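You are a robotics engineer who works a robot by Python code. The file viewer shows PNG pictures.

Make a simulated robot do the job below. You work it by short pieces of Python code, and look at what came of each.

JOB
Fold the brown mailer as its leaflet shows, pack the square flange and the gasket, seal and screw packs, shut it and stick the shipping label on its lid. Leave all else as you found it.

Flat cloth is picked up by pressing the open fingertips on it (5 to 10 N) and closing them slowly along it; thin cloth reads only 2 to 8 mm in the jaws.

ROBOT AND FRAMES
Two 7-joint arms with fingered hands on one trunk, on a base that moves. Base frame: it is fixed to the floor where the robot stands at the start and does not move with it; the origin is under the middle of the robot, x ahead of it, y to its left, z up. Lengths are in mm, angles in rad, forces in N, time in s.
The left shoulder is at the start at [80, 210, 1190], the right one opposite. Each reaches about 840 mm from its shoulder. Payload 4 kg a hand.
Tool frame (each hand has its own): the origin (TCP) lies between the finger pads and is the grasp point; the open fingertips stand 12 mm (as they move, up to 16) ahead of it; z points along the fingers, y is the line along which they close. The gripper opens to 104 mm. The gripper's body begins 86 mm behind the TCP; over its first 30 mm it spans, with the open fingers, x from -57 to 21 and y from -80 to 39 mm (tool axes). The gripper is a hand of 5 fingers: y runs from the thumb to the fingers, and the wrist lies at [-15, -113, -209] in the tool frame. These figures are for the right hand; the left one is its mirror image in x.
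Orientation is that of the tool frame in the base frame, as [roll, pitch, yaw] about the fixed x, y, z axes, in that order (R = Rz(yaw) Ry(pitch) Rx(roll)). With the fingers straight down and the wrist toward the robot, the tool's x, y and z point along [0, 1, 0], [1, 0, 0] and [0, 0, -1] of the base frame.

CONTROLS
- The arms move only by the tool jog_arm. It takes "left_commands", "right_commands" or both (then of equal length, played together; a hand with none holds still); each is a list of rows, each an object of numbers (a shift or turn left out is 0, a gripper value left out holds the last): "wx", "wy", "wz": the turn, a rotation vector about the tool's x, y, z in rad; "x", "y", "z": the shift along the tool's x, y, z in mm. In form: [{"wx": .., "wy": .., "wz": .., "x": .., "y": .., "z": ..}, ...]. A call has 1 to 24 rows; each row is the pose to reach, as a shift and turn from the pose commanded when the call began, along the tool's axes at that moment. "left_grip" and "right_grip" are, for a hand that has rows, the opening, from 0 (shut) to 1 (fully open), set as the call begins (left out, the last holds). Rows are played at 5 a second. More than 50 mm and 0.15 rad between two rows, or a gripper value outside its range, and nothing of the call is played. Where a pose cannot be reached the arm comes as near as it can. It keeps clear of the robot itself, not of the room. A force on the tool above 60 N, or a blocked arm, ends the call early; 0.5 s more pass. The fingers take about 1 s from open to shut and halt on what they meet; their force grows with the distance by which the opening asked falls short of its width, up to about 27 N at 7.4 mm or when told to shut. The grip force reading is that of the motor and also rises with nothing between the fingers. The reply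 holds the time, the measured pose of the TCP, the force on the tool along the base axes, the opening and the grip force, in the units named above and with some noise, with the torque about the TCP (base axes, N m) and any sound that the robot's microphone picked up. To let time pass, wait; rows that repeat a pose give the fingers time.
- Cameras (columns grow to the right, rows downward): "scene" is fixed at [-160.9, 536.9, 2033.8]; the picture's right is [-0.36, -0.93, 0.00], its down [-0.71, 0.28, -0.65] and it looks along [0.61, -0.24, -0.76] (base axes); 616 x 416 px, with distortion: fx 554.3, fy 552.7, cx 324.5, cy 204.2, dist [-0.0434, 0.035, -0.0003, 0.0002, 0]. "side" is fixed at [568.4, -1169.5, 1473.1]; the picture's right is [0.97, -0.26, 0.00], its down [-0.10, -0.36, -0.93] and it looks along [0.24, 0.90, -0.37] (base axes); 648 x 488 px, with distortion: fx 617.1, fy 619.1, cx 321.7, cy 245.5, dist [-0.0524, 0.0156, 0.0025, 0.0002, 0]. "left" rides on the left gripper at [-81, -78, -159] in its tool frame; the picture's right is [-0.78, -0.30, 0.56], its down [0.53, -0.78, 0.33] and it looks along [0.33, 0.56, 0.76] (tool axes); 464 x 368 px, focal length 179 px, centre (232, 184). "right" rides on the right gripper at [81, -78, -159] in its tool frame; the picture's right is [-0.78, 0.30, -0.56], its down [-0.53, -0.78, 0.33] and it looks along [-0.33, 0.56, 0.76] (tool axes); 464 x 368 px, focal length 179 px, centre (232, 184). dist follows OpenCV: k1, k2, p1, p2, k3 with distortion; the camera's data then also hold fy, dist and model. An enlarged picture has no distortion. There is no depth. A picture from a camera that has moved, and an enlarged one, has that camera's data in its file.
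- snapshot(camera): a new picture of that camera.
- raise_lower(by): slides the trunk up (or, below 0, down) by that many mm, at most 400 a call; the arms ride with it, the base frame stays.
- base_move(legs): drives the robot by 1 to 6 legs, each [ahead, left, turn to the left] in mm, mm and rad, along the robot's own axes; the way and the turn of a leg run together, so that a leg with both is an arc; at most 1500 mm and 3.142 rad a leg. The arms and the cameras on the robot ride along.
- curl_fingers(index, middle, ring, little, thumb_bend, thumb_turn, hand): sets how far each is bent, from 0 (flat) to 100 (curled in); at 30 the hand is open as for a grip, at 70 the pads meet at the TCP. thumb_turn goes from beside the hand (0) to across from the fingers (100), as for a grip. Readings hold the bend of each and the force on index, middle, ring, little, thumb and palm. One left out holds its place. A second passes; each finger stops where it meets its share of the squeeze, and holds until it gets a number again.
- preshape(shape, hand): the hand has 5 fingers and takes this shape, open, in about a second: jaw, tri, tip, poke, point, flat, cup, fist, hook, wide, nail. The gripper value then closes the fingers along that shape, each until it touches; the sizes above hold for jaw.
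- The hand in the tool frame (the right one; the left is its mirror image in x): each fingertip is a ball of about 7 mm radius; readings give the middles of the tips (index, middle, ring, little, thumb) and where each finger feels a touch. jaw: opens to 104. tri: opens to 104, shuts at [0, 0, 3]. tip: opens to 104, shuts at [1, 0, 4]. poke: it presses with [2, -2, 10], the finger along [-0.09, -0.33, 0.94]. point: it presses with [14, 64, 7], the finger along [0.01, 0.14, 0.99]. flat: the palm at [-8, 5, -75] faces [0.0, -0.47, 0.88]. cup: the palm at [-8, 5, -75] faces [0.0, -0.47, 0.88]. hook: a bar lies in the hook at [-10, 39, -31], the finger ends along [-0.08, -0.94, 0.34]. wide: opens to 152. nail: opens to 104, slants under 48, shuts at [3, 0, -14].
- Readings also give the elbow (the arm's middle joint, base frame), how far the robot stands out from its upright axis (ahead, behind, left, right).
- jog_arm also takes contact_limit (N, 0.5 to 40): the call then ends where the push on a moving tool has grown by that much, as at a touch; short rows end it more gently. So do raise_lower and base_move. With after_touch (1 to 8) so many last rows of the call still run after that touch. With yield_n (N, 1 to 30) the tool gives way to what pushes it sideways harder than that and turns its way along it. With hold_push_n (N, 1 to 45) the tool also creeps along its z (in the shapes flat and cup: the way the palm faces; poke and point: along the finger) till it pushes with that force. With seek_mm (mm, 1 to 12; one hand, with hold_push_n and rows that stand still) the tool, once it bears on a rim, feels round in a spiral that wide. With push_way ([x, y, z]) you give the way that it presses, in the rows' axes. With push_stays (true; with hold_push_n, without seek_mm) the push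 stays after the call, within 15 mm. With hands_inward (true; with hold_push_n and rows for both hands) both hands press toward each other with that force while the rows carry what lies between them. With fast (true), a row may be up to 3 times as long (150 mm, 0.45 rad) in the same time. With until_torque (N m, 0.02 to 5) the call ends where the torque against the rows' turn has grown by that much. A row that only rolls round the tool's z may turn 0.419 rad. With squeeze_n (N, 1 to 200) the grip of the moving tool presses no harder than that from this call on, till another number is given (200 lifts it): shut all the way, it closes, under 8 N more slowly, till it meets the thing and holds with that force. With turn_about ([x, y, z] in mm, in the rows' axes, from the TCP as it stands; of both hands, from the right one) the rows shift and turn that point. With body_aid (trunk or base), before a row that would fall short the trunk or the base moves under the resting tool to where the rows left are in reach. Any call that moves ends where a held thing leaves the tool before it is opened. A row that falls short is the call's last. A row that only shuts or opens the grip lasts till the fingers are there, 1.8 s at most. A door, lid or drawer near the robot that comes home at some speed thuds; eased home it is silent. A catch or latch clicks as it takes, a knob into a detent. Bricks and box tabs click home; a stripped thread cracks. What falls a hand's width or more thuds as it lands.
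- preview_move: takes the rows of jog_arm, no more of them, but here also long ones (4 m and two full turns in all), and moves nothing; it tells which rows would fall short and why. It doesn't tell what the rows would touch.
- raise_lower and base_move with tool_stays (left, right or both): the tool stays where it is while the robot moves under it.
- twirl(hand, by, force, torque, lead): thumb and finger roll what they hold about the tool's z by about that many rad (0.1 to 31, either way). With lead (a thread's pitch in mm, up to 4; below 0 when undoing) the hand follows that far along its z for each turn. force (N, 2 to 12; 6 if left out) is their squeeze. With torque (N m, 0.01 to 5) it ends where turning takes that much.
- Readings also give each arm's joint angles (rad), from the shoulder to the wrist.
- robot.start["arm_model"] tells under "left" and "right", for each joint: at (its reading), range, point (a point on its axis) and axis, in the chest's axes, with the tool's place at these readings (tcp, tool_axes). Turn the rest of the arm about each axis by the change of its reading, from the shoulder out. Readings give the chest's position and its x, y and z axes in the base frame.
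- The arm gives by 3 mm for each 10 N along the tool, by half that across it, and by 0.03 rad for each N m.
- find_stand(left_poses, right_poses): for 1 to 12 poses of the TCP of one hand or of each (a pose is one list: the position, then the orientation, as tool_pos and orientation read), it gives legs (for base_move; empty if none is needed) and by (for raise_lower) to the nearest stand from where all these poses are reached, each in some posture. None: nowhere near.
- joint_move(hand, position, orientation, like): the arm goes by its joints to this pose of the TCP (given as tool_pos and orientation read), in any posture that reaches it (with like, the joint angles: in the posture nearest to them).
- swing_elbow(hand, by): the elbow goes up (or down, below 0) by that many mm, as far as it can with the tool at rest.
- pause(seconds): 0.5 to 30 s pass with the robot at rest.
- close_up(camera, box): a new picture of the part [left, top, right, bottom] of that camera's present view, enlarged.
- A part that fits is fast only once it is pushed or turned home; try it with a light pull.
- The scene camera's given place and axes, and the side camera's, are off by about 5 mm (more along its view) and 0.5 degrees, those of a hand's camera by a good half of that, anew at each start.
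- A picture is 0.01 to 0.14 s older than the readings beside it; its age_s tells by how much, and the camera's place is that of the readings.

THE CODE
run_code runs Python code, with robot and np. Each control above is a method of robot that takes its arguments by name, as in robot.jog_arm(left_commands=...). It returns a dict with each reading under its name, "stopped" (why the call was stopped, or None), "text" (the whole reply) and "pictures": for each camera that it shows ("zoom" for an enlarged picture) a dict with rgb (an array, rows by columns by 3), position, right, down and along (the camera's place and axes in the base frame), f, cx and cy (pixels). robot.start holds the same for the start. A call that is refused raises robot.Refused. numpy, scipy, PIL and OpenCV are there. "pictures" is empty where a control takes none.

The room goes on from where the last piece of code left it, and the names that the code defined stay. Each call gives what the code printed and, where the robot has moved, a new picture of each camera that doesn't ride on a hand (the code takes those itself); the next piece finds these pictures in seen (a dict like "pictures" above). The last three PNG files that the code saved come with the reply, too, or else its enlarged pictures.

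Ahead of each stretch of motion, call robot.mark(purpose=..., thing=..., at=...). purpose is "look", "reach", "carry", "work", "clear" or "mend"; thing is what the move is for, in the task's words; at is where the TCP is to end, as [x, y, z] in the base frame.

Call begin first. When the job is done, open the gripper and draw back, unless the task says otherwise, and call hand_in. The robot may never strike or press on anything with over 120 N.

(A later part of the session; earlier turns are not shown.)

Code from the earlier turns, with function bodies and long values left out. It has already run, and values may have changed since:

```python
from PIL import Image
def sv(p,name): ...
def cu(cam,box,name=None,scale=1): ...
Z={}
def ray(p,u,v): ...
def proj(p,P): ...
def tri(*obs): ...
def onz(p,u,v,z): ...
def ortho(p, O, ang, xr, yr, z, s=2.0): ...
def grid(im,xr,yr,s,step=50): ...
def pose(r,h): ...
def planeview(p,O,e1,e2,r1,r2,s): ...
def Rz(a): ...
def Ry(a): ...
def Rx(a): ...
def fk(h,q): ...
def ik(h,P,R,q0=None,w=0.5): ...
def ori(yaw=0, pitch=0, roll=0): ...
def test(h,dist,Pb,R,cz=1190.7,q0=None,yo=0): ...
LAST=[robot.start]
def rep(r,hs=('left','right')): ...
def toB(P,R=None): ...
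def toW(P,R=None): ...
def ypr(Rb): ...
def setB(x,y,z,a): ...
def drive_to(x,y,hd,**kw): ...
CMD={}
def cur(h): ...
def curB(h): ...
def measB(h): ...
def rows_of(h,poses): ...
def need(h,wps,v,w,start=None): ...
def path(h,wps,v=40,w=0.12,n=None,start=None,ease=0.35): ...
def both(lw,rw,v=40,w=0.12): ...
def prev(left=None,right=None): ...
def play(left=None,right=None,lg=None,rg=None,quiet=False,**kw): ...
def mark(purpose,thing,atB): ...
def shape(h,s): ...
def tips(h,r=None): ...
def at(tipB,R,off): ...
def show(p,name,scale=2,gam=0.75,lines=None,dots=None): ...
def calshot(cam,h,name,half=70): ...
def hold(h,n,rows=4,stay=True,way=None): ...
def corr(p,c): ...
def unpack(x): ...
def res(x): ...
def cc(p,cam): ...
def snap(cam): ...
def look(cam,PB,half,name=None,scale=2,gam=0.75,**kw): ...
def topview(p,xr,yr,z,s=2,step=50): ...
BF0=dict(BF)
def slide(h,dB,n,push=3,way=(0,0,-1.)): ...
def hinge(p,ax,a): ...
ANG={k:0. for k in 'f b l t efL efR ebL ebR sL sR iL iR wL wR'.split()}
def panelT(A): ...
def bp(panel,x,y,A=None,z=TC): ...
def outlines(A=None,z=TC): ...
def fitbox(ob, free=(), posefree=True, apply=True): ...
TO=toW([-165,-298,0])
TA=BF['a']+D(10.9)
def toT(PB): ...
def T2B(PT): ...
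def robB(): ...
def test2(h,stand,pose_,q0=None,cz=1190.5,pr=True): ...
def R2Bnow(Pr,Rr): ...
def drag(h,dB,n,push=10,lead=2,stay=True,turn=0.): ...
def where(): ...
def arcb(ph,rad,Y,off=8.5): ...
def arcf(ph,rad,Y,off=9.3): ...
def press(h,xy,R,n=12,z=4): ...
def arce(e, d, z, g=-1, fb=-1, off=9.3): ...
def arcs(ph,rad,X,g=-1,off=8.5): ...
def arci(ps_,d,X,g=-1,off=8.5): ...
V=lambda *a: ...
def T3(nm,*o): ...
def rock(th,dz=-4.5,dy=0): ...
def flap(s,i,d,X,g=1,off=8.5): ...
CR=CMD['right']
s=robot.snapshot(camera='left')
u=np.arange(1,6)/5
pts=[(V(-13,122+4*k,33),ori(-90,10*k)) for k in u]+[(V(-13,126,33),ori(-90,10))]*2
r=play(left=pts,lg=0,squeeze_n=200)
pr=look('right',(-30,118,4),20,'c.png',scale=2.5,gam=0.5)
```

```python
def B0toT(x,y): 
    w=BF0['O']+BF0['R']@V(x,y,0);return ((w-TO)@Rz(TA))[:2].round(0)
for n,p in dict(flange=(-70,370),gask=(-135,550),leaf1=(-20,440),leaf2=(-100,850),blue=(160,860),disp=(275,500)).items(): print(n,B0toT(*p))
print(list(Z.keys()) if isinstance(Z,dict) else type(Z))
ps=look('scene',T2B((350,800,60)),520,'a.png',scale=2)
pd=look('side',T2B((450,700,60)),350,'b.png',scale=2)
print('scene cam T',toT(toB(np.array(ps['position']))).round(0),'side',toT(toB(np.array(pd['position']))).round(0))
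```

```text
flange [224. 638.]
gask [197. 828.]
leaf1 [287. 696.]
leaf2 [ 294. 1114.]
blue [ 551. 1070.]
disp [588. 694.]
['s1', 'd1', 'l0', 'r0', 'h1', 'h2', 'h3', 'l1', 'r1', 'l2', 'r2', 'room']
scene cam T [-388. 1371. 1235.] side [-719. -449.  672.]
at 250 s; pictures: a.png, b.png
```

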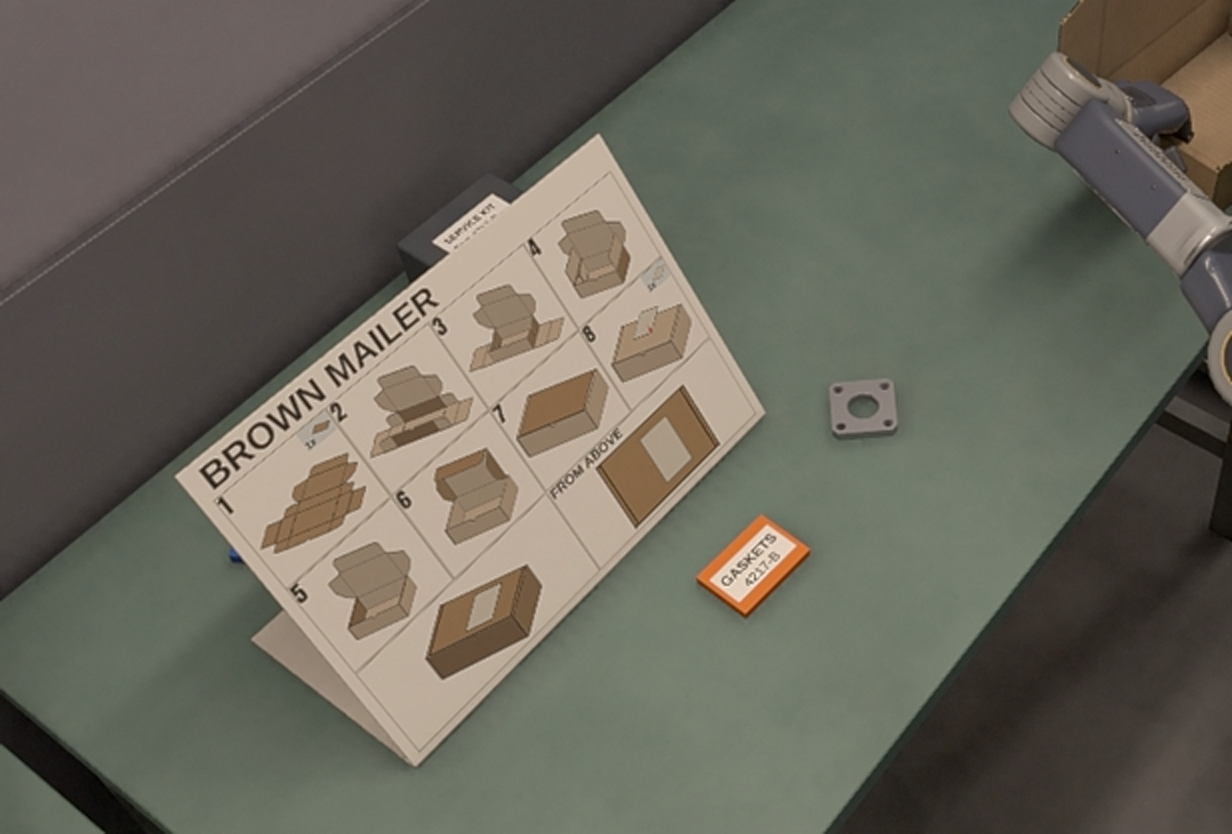

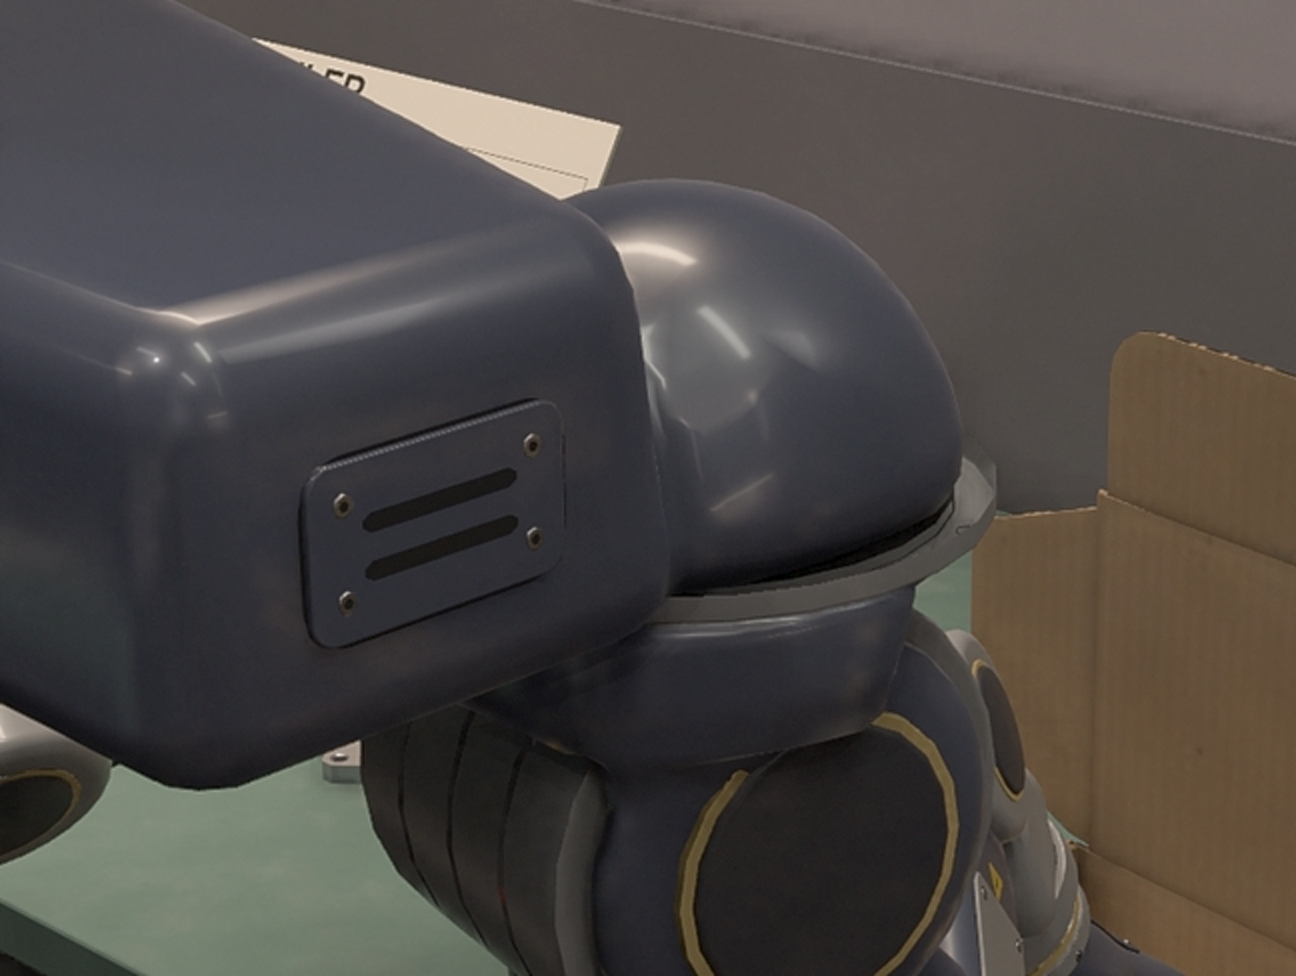

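```python
for k,v in Z.items():
    try: print(k,np.asarray(v['rgb']).shape,round(v['f']),toT(toB(np.array(v['position']))).round(0),(np.array(v['along'])@Rz(TA)).round(2))
    except Exception as e: print(k,type(v),e)
for k,v in robot.start['pictures'].items(): print(k,toT(toB(np.array(v['position']))).round(0),(np.array(v['along'])@Rz(TA)).round(2))
ims=[]
for k in ['h1','h2','h3','l1','r1','l2','r2','l0','r0']:
    im=Image.fromarray(np.asarray(Z[k]['rgb']).astype(np.uint8)).resize((616,440));ims.append(np.asarray(im))
Image.fromarray(np.concatenate([np.concatenate(ims[i:i+3],1) for i in (0,3,6)],0)).save('a.png')
```

```text
s1 (417, 616, 3) 1584 [-390. 1371. 1234.] [ 0.38 -0.53 -0.76]
d1 (488, 648, 3) 1472 [-721. -455.  673.] [ 0.7   0.61 -0.37]
l0 (368, 464, 3) 179 [-206.  817.  310.] [ 0.65 -0.03 -0.76]
r0 (368, 464, 3) 179 [-253.  543.  351.] [ 0.28 -0.58 -0.76]
h1 (488, 648, 3) 3639 [-721. -455.  673.] [ 0.7   0.61 -0.37]
h2 (488, 648, 3) 3994 [-721. -455.  673.] [ 0.7   0.61 -0.37]
h3 (417, 616, 3) 1904 [-390. 1371. 1234.] [ 0.38 -0.53 -0.76]
l1 (368, 464, 3) 228 [ 50. 473. 309.] [ 0.61  0.22 -0.76]
r1 (368, 464, 3) 179 [108. 201. 350.] [ 0.48 -0.44 -0.76]
l2 (368, 464, 3) 179 [161. 405. 172.] [ 0.37 -0.54 -0.76]
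r2 (368, 464, 3) 179 [-36. 332. 179.] [ 0.65 -0.48 -0.59]
room (417, 616, 3) 760 [-388. 1371. 1235.] [ 0.37 -0.54 -0.76]
scene [-390. 1371. 1234.] [ 0.38 -0.53 -0.76]
right [-253.  543.  351.] [ 0.28 -0.58 -0.76]
left [-206.  817.  310.] [ 0.65 -0.03 -0.76]
side [-721. -455.  673.] [ 0.7   0.61 -0.37]
at 250 s; pictures: a.png
```

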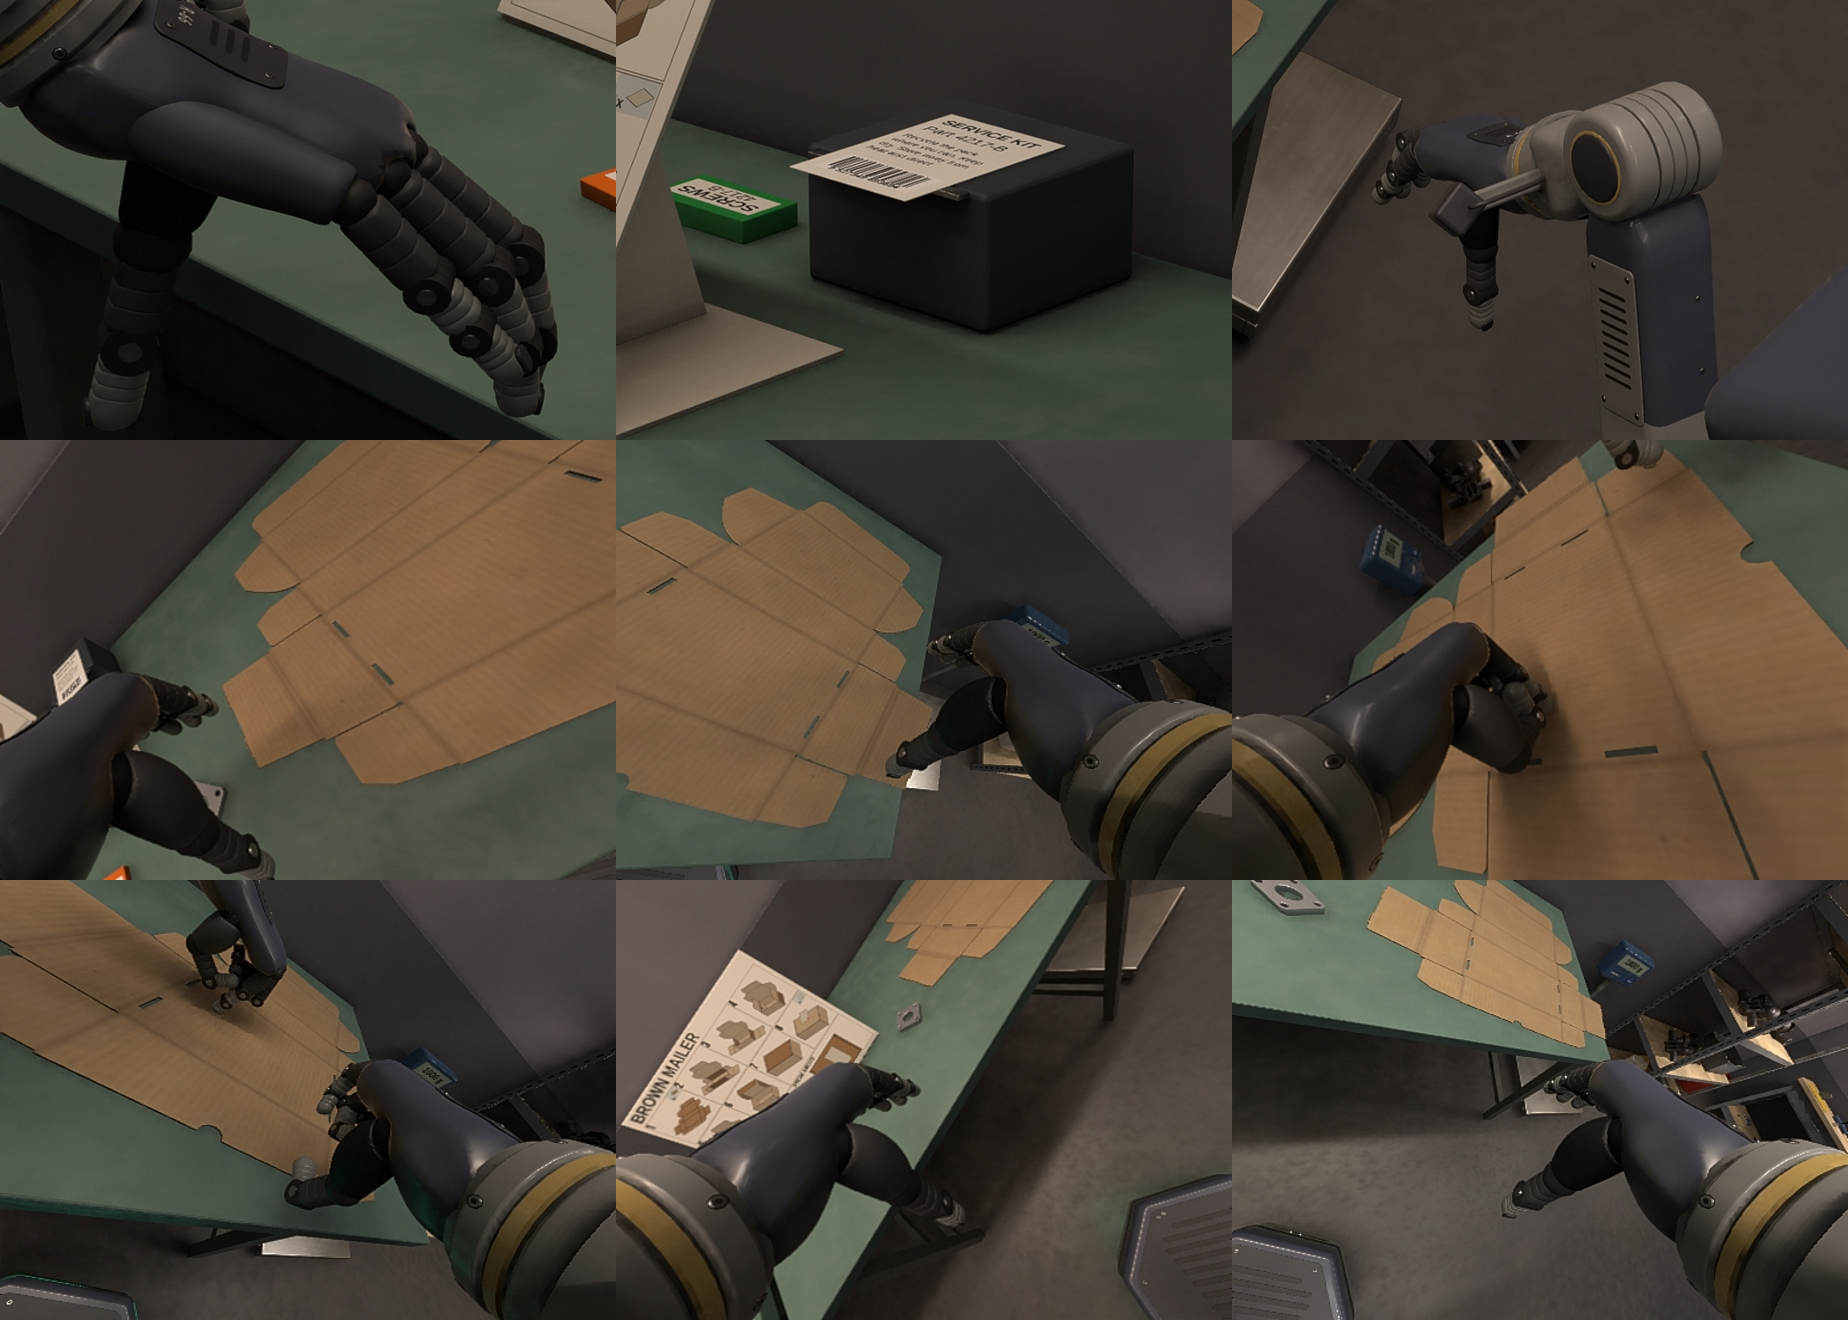

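```python
h2=cc(Z['h2'],'side');d1=cc(Z['d1'],'side');s0=cc(robot.start['pictures']['side'],'side')
show(h2,'a.png',scale=2,gam=0.6);show(d1,'b.png',scale=2,gam=0.65)
sc=look('scene',T2B((580,760,75)),120,'c.png',scale=2,gam=0.6)
```

```text
at 250 s; pictures: a.png, b.png, c.png
```

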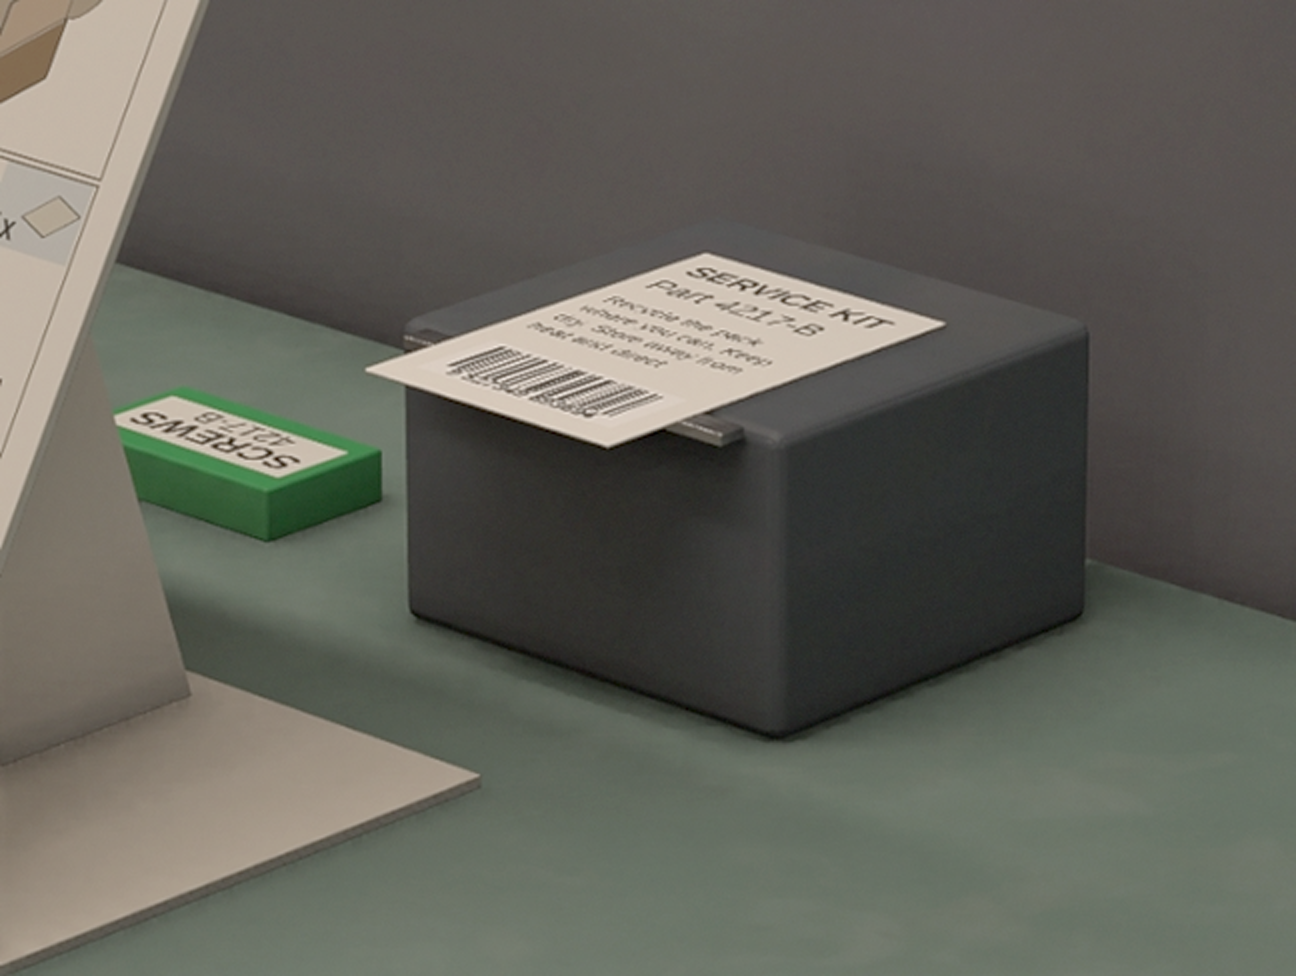

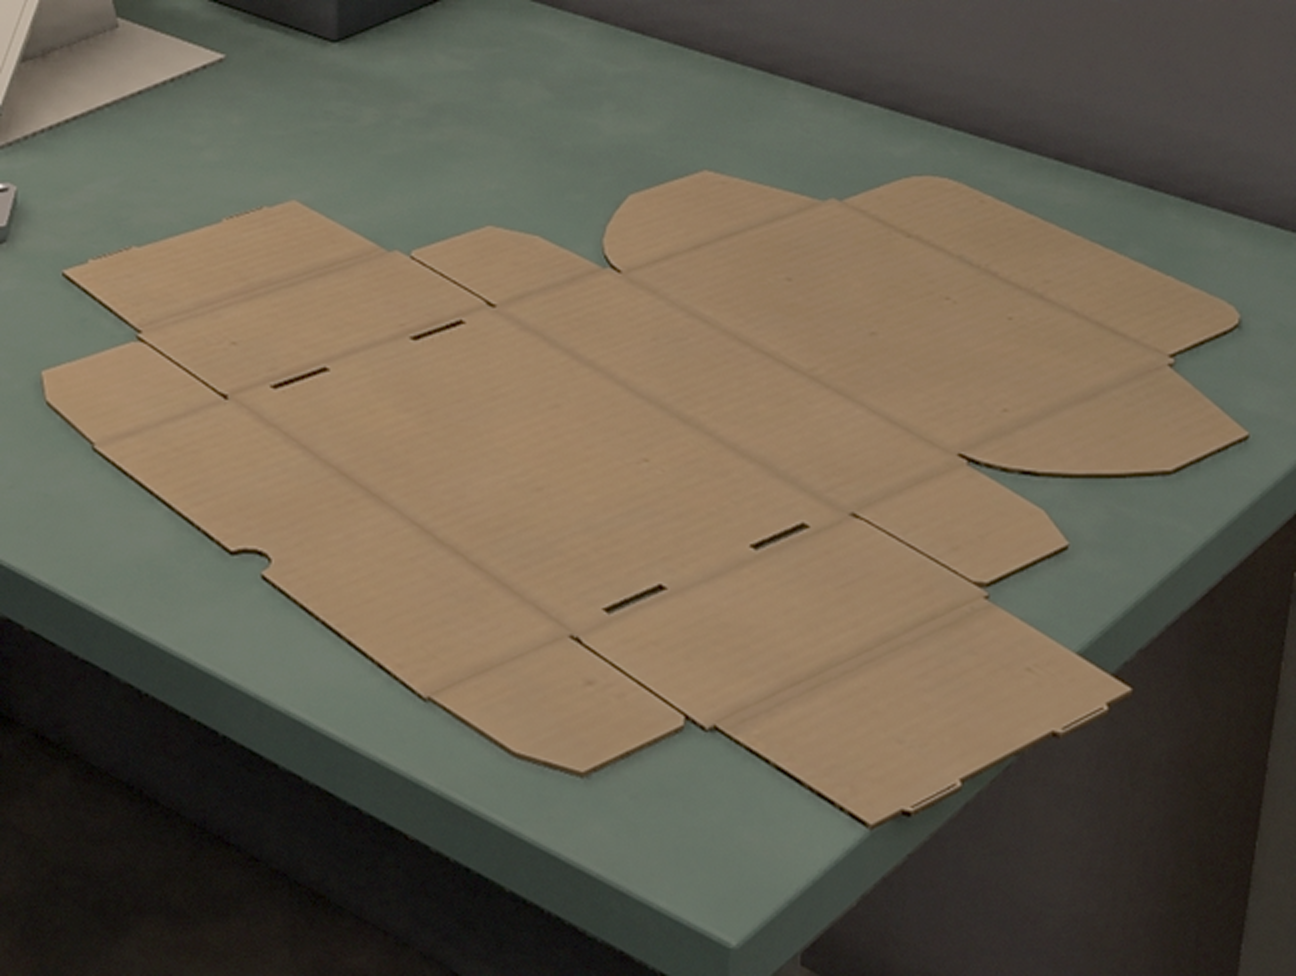

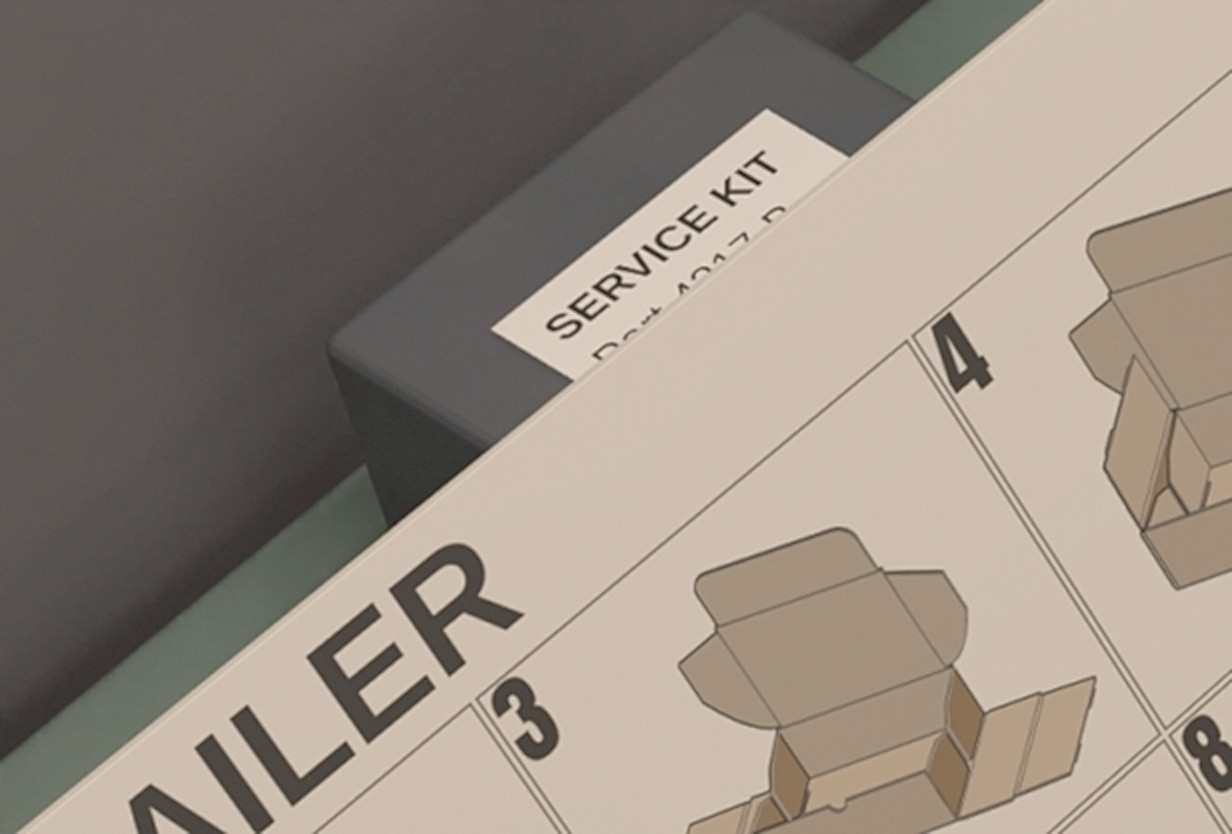

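```python
def W2T(W): return (np.array(W)-TO)@Rz(TA)
def T2W(P): return np.array(P,float)@Rz(TA).T+TO
def TT(nm,*o):
    X,e=tri(*[(p,u/s,v/s) for p,s,u,v in o]);X=W2T(X);print(nm,X.round(1),e);return X
def TZ(nm,p,s,u,v,z):
    X=W2T(onz(p,u/s,v/s,800+z));print(nm,X.round(1));return X
print(TO)
LBL=TT('label back L',(h2,2,705,252),(sc,2,491,329));LBR=TT('label back R',(h2,2,946,324),(sc,2,767,109))
TT('disp back R top',(h2,2,1088,325),(sc,2,752,10))
zl=(LBL[2]+LBR[2])/2
LFL=TZ('label front L',h2,2,366,369,zl);LFR=TZ('label front R',h2,2,608,446,zl)
TZ('disp FR',h2,2,778,741,0);TZ('disp FL',h2,2,410,617,0);TZ('disp BR',h2,2,1086,617,0)
TZ('screws FR',h2,2,268,541,0);TZ('screws BR',h2,2,382,500,0)
for z in (14,16,18): TZ('screws FR top',h2,2,268,491,z)
TZ('screws BL top',h2,2,182,387,16)
TZ('foot BR',h2,2,481,787,0);TZ('strut foot R',h2,2,190,695,2.5)
TZ('leaf FR',ps,2,765,413,0);TZ('leaf FL',ps,2,416,767,0);TZ('foot BL',ps,2,251,639,2)
TT('leaf top R',(ps,2,599,134),(pd,2,620,126))
zt=W2T(tri((ps,599/2,134/2),(pd,620/2,126/2))[0])[2];TZ('leaf top L',ps,2,176,477,zt)
TZ('blue',ps,2,229,556,10)
sb=look('scene',T2B((560,1075,10)),90,'a.png',scale=2,gam=0.55)
sf=look('scene',T2B((224,638,5)),70,'b.png',scale=2,gam=0.7)
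sg=look('scene',T2B((197,828,5)),80,'c.png',scale=2,gam=0.7)
```

```text
[ 920.09 -392.83  800.  ]
label back L [615.6 757.9  76.1] [0.4, 0.4]
label back R [614.6 681.8  75.8] [0.6, 0.6]
disp back R top [640.4 661.1  73.4] [0.1, 0.1]
label front L [501.  758.4  76. ]
label front R [499.7 682.4  76. ]
disp FR [535.6 663.9   0. ]
disp FL [536.4 780.5   0. ]
disp BR [642.6 662.    0. ]
screws FR [550.4 841.7   0. ]
screws BR [589.4 841.3   0. ]
screws FR top [548.4 839.2  14. ]
screws FR top [544.5 835.2  16. ]
screws FR top [540.7 831.3  18. ]
screws BL top [583.6 904.5  16. ]
foot BR [470.8 694.9   0. ]
strut foot R [462.4 778.6   2.5]
leaf FR [282.6 694.2   0. ]
leaf FL [ 287.5 1114.5    0. ]
foot BL [ 478.  1113.1    2. ]
leaf top R [428.6 695.  265.2] [0.3, 0.3]
leaf top L [ 434.4 1113.7  265.2]
blue [ 549.3 1072.9   10. ]
at 250 s; pictures: a.png, b.png, c.png
```

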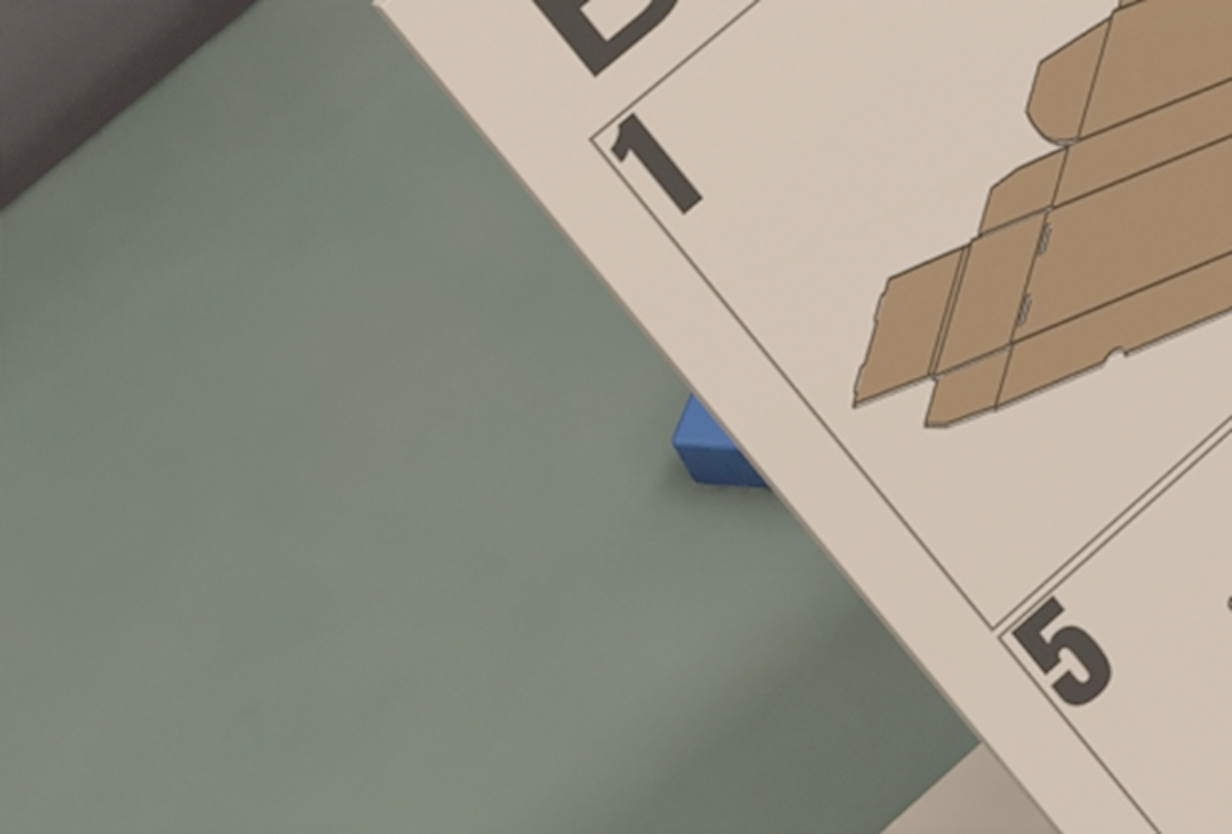

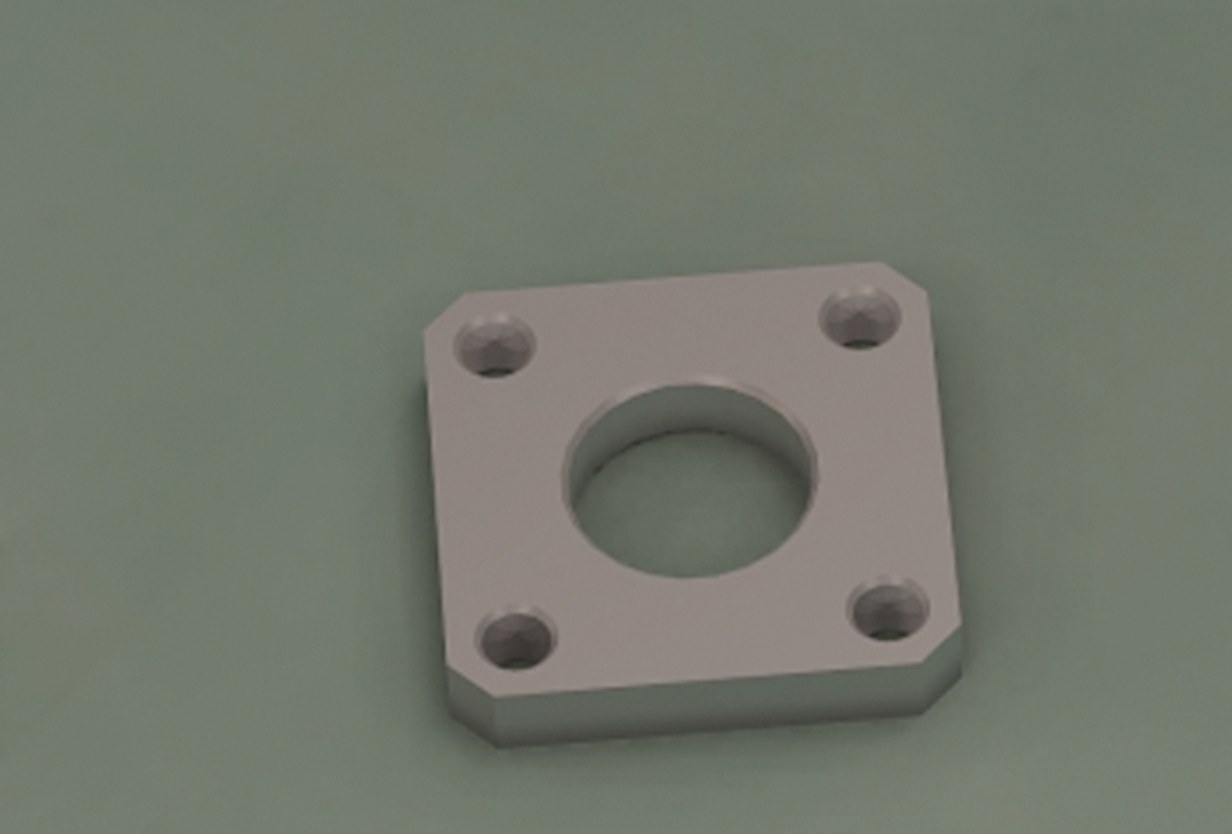

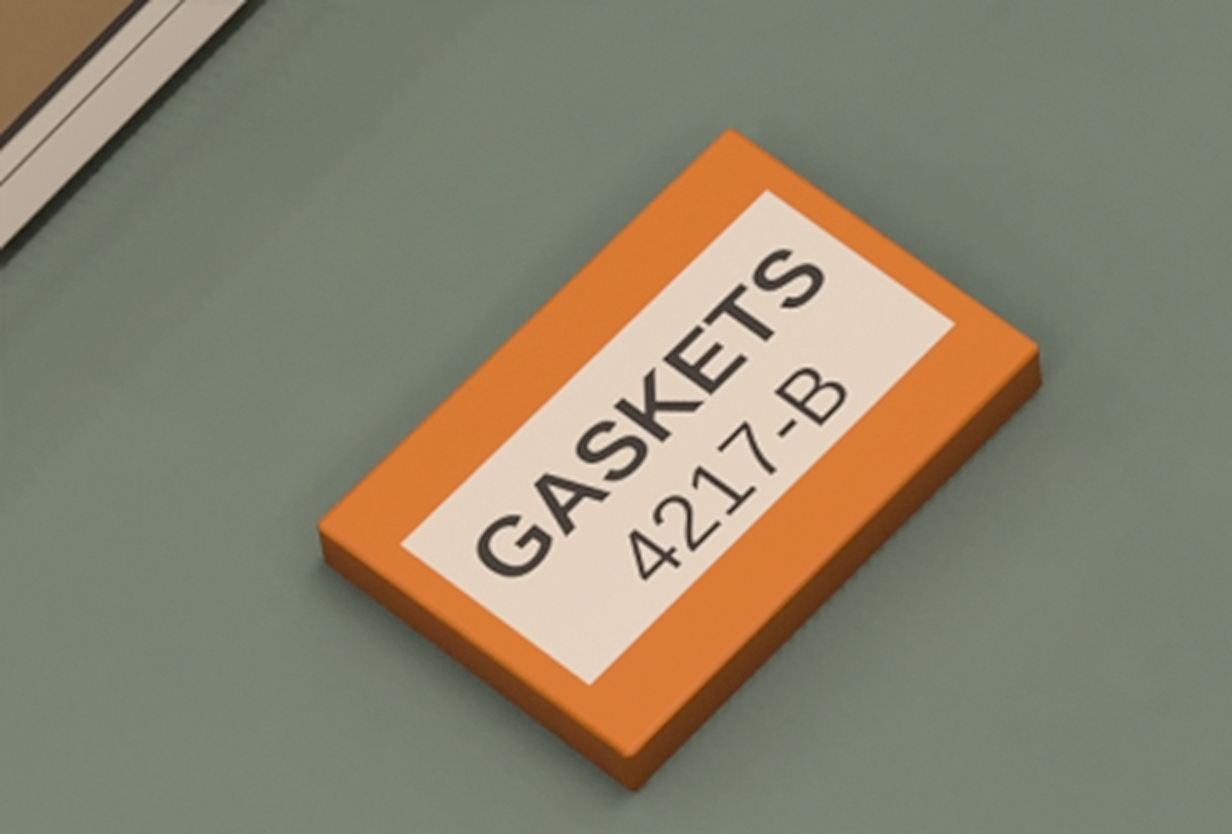

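```python
def thick(p,top,bot,s=2):
    b=onz(p,bot[0]/s,bot[1]/s,800);zs=np.arange(2,25,0.1)
    e=[np.linalg.norm(onz(p,top[0]/s,top[1]/s,800+z)[:2]-b[:2]) for z in zs];return zs[int(np.argmin(e))]
hf=thick(sf,(495,696),(497,749));print('flange h',hf,thick(sf,(921,662),(921,714)))
F=np.array([W2T(onz(sf,u/2,v/2,800+hf)) for u,v in [(464,293),(881,261),(927,291),(961,623),(921,662),(495,696),(447,665),(423,331)]]);print(F.round(1),F.mean(0))
for i in (0,2,4,6): d=F[i+1]-F[i];print(np.degrees(np.arctan2(d[1],d[0])).round(1),np.linalg.norm(d).round(1))
print('across',np.linalg.norm((F[0]+F[1]-F[4]-F[5])/2),np.linalg.norm((F[2]+F[3]-F[6]-F[7])/2))
hg=thick(sg,(629,759),(636,792));print('gask h',hg)
G=np.array([W2T(onz(sg,u/2,v/2,800+hg)) for u,v in [(729,127),(1040,348),(629,759),(318,525)]]);print(G.round(1),G.mean(0))
for i in range(4): d=G[(i+1)%4]-G[i];print(np.degrees(np.arctan2(d[1],d[0])).round(1),np.linalg.norm(d).round(1))
hb=thick(sb,(672,443),(696,483));print('blue h',hb)
Bc=np.array([W2T(onz(sb,u/2,v/2,800+hb)) for u,v in [(672,443),(692,394),(737,447)]]);print(Bc.round(1))
for i in (1,2): d=Bc[i]-Bc[0];print(np.degrees(np.arctan2(d[1],d[0])).round(1))
print('screws h',thick(h2,(268,491),(268,541)))
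x,y,h=LAST[0]['robot x, y, heading'];print('robot T',W2T([x,y,800]).round(0),np.degrees(h-TA))
rm=Z['room'];show(rm,'a.png',scale=2,gam=0.6)
sr=look('scene',T2B((-300,300,-500)),520,'b.png',scale=2,gam=0.5)
```

```text
flange h 10.000000000000007 9.800000000000008
[[247.7 636.6  10. ]
 [211.2 605.3  10. ]
 [204.3 605.8  10. ]
 [173.1 642.   10. ]
 [173.6 649.   10. ]
 [209.9 680.3  10. ]
 [217.  679.9  10. ]
 [248.2 643.7  10. ]] [210.63 642.82  10.  ]
-139.4 48.0
130.7 47.8
40.7 47.9
-49.3 47.9
across 57.776822525015774 57.95473480350898
gask h 8.300000000000006
[[212.6 785.4   8.3]
 [156.9 789.1   8.3]
 [161.9 868.5   8.3]
 [217.4 864.6   8.3]] [187.2  826.91   8.3 ]
176.3 55.9
86.4 79.5
-4.0 55.6
-93.4 79.3
blue h 11.200000000000008
[[ 549.3 1073.5   11.2]
 [ 553.7 1066.    11.2]
 [ 540.7 1068.4   11.2]]
-59.3
-149.1
screws h 12.80000000000001
robot T [-367.  172.    0.] -2.312506075929936
at 250 s; pictures: a.png, b.png
```

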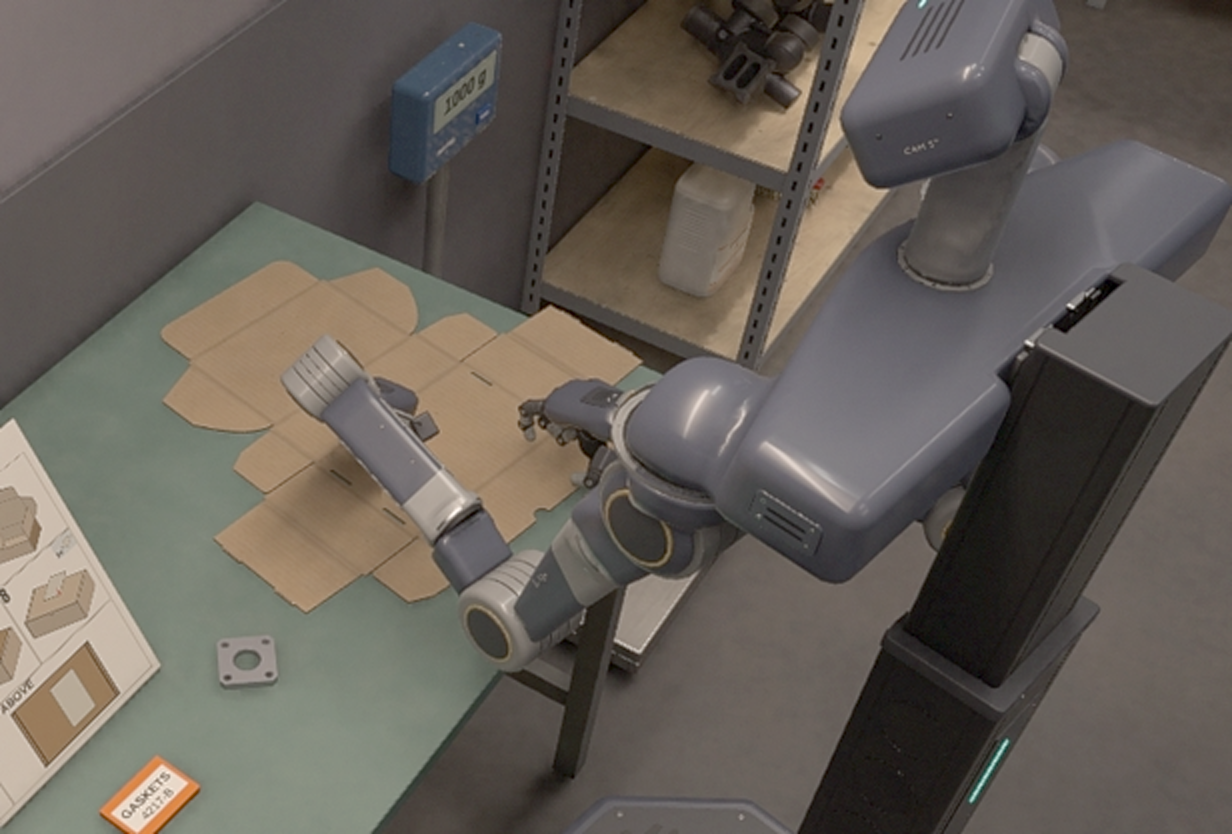

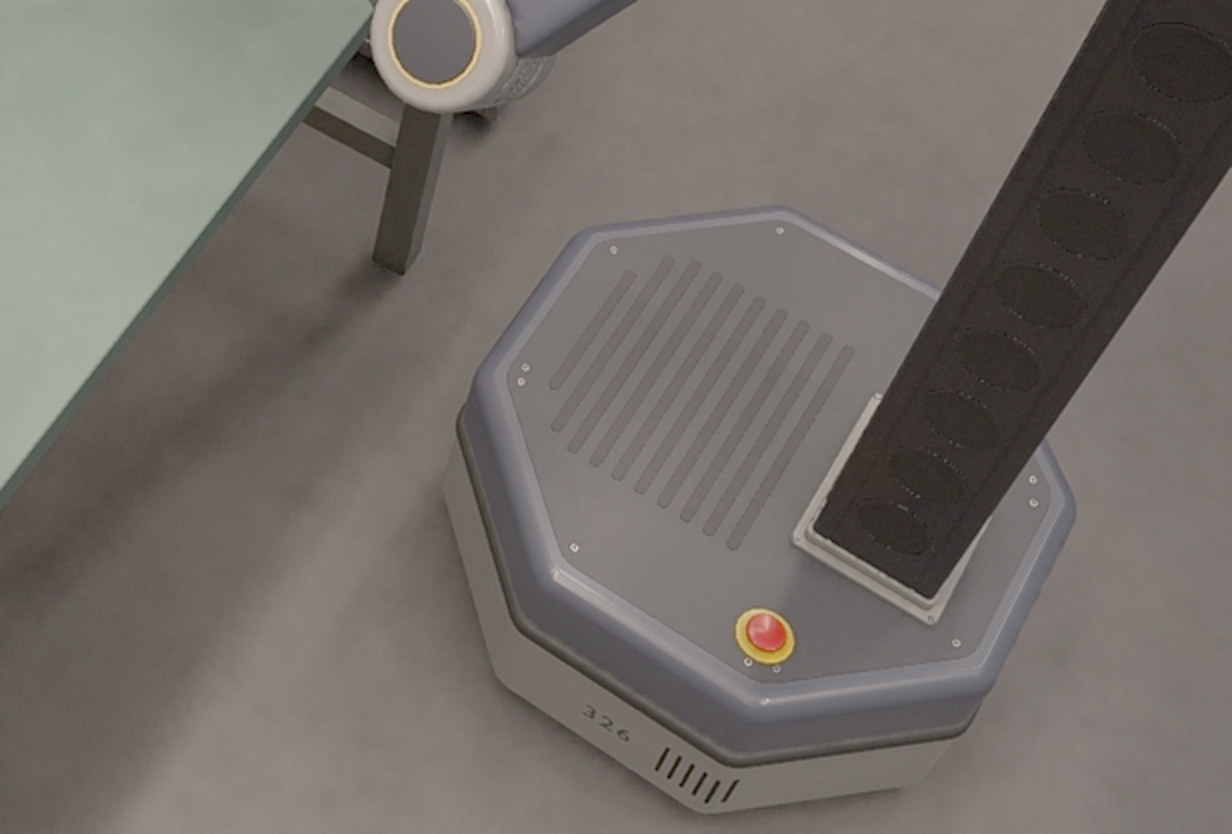

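```python
c=np.array([x,y])
for z in (200,240,280,320):
    pts=np.array([onz(sr,u/2,v/2,z)[:2] for u,v in [(613,250),(780,230),(1033,480),(956,643),(748,662),(574,547),(521,381)]])-c
    col=np.array([onz(sr,u/2,v/2,z+25)[:2] for u,v in [(816,530),(935,598)]])-c
    M=Rz(h)[:2,:2];print(z,(pts@M).round(0).tolist(),(col@M).round(0).tolist())
```

```text
200 [[216.0, -122.0], [96.0, -243.0], [-203.0, -130.0], [-208.0, 61.0], [-73.0, 185.0], [97.0, 181.0], [216.0, 61.0]] [[-67.0, 51.0], [-176.0, 49.0]]
240 [[210.0, -93.0], [93.0, -212.0], [-200.0, -101.0], [-205.0, 86.0], [-73.0, 207.0], [93.0, 203.0], [210.0, 86.0]] [[-67.0, 77.0], [-173.0, 74.0]]
280 [[204.0, -65.0], [89.0, -180.0], [-197.0, -72.0], [-202.0, 111.0], [-73.0, 229.0], [89.0, 225.0], [204.0, 111.0]] [[-67.0, 102.0], [-171.0, 99.0]]
320 [[198.0, -36.0], [86.0, -149.0], [-194.0, -43.0], [-199.0, 135.0], [-73.0, 251.0], [86.0, 247.0], [198.0, 135.0]] [[-67.0, 127.0], [-169.0, 125.0]]
at 250 s; pictures: none, as the robot has not moved
```

```python
mark('clear','left side wall of the mailer',(-20,150,130))
Pl,Rl=curB('left');Pm=measB('left')[0]
L=[(V(-12,124,34),Rl),(V(-12,122,36),ori(-90,8))]+path('left',[(V(-14,122,95),ori(-88,3)),(V(-25,150,135),ori(-75,0))],v=28,start=(V(-12,122,36),ori(-90,8)))
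CMD['right']=CR;Pr,Rr_=curB('right')
Rr=[(Pr,Rr_)]*2+path('right',[(V(-74.5,-15.5,41.5),Rr_)],n=len(L)-2)
r=play(left=L,right=Rr,lg=0.3)
ANG['iL']=180
ps=look('scene',(0,20,40),220,'a.png',scale=2)
pr=snap('right');show(pr,'c.png',scale=3)
pd=look('side',(30,60,50),170,'b.png',scale=2,gam=0.6)
```

```text
t 252.0 stopped: None
  !! heard: click, click, click, click
  left B [-21.6 147.7 135.9] ypr [-74.9  -0.    0.1] F [0.4 0.2 0.3] w 46.4 gf 0.1 ff [0.0, 0.0, 0.0, 0.0, 0.0, 0.1]
  right B [-76.9 -15.6  43.1] ypr [ 5.1 -4.2  0.2] F [-1.  -0.   0.3] w 0.3 gf 27.7 ff [15.4, 6.9, 1.9, 0.1, 24.6, 0.0]
at 252 s; pictures: scene, side, a.png, c.png, b.png
```

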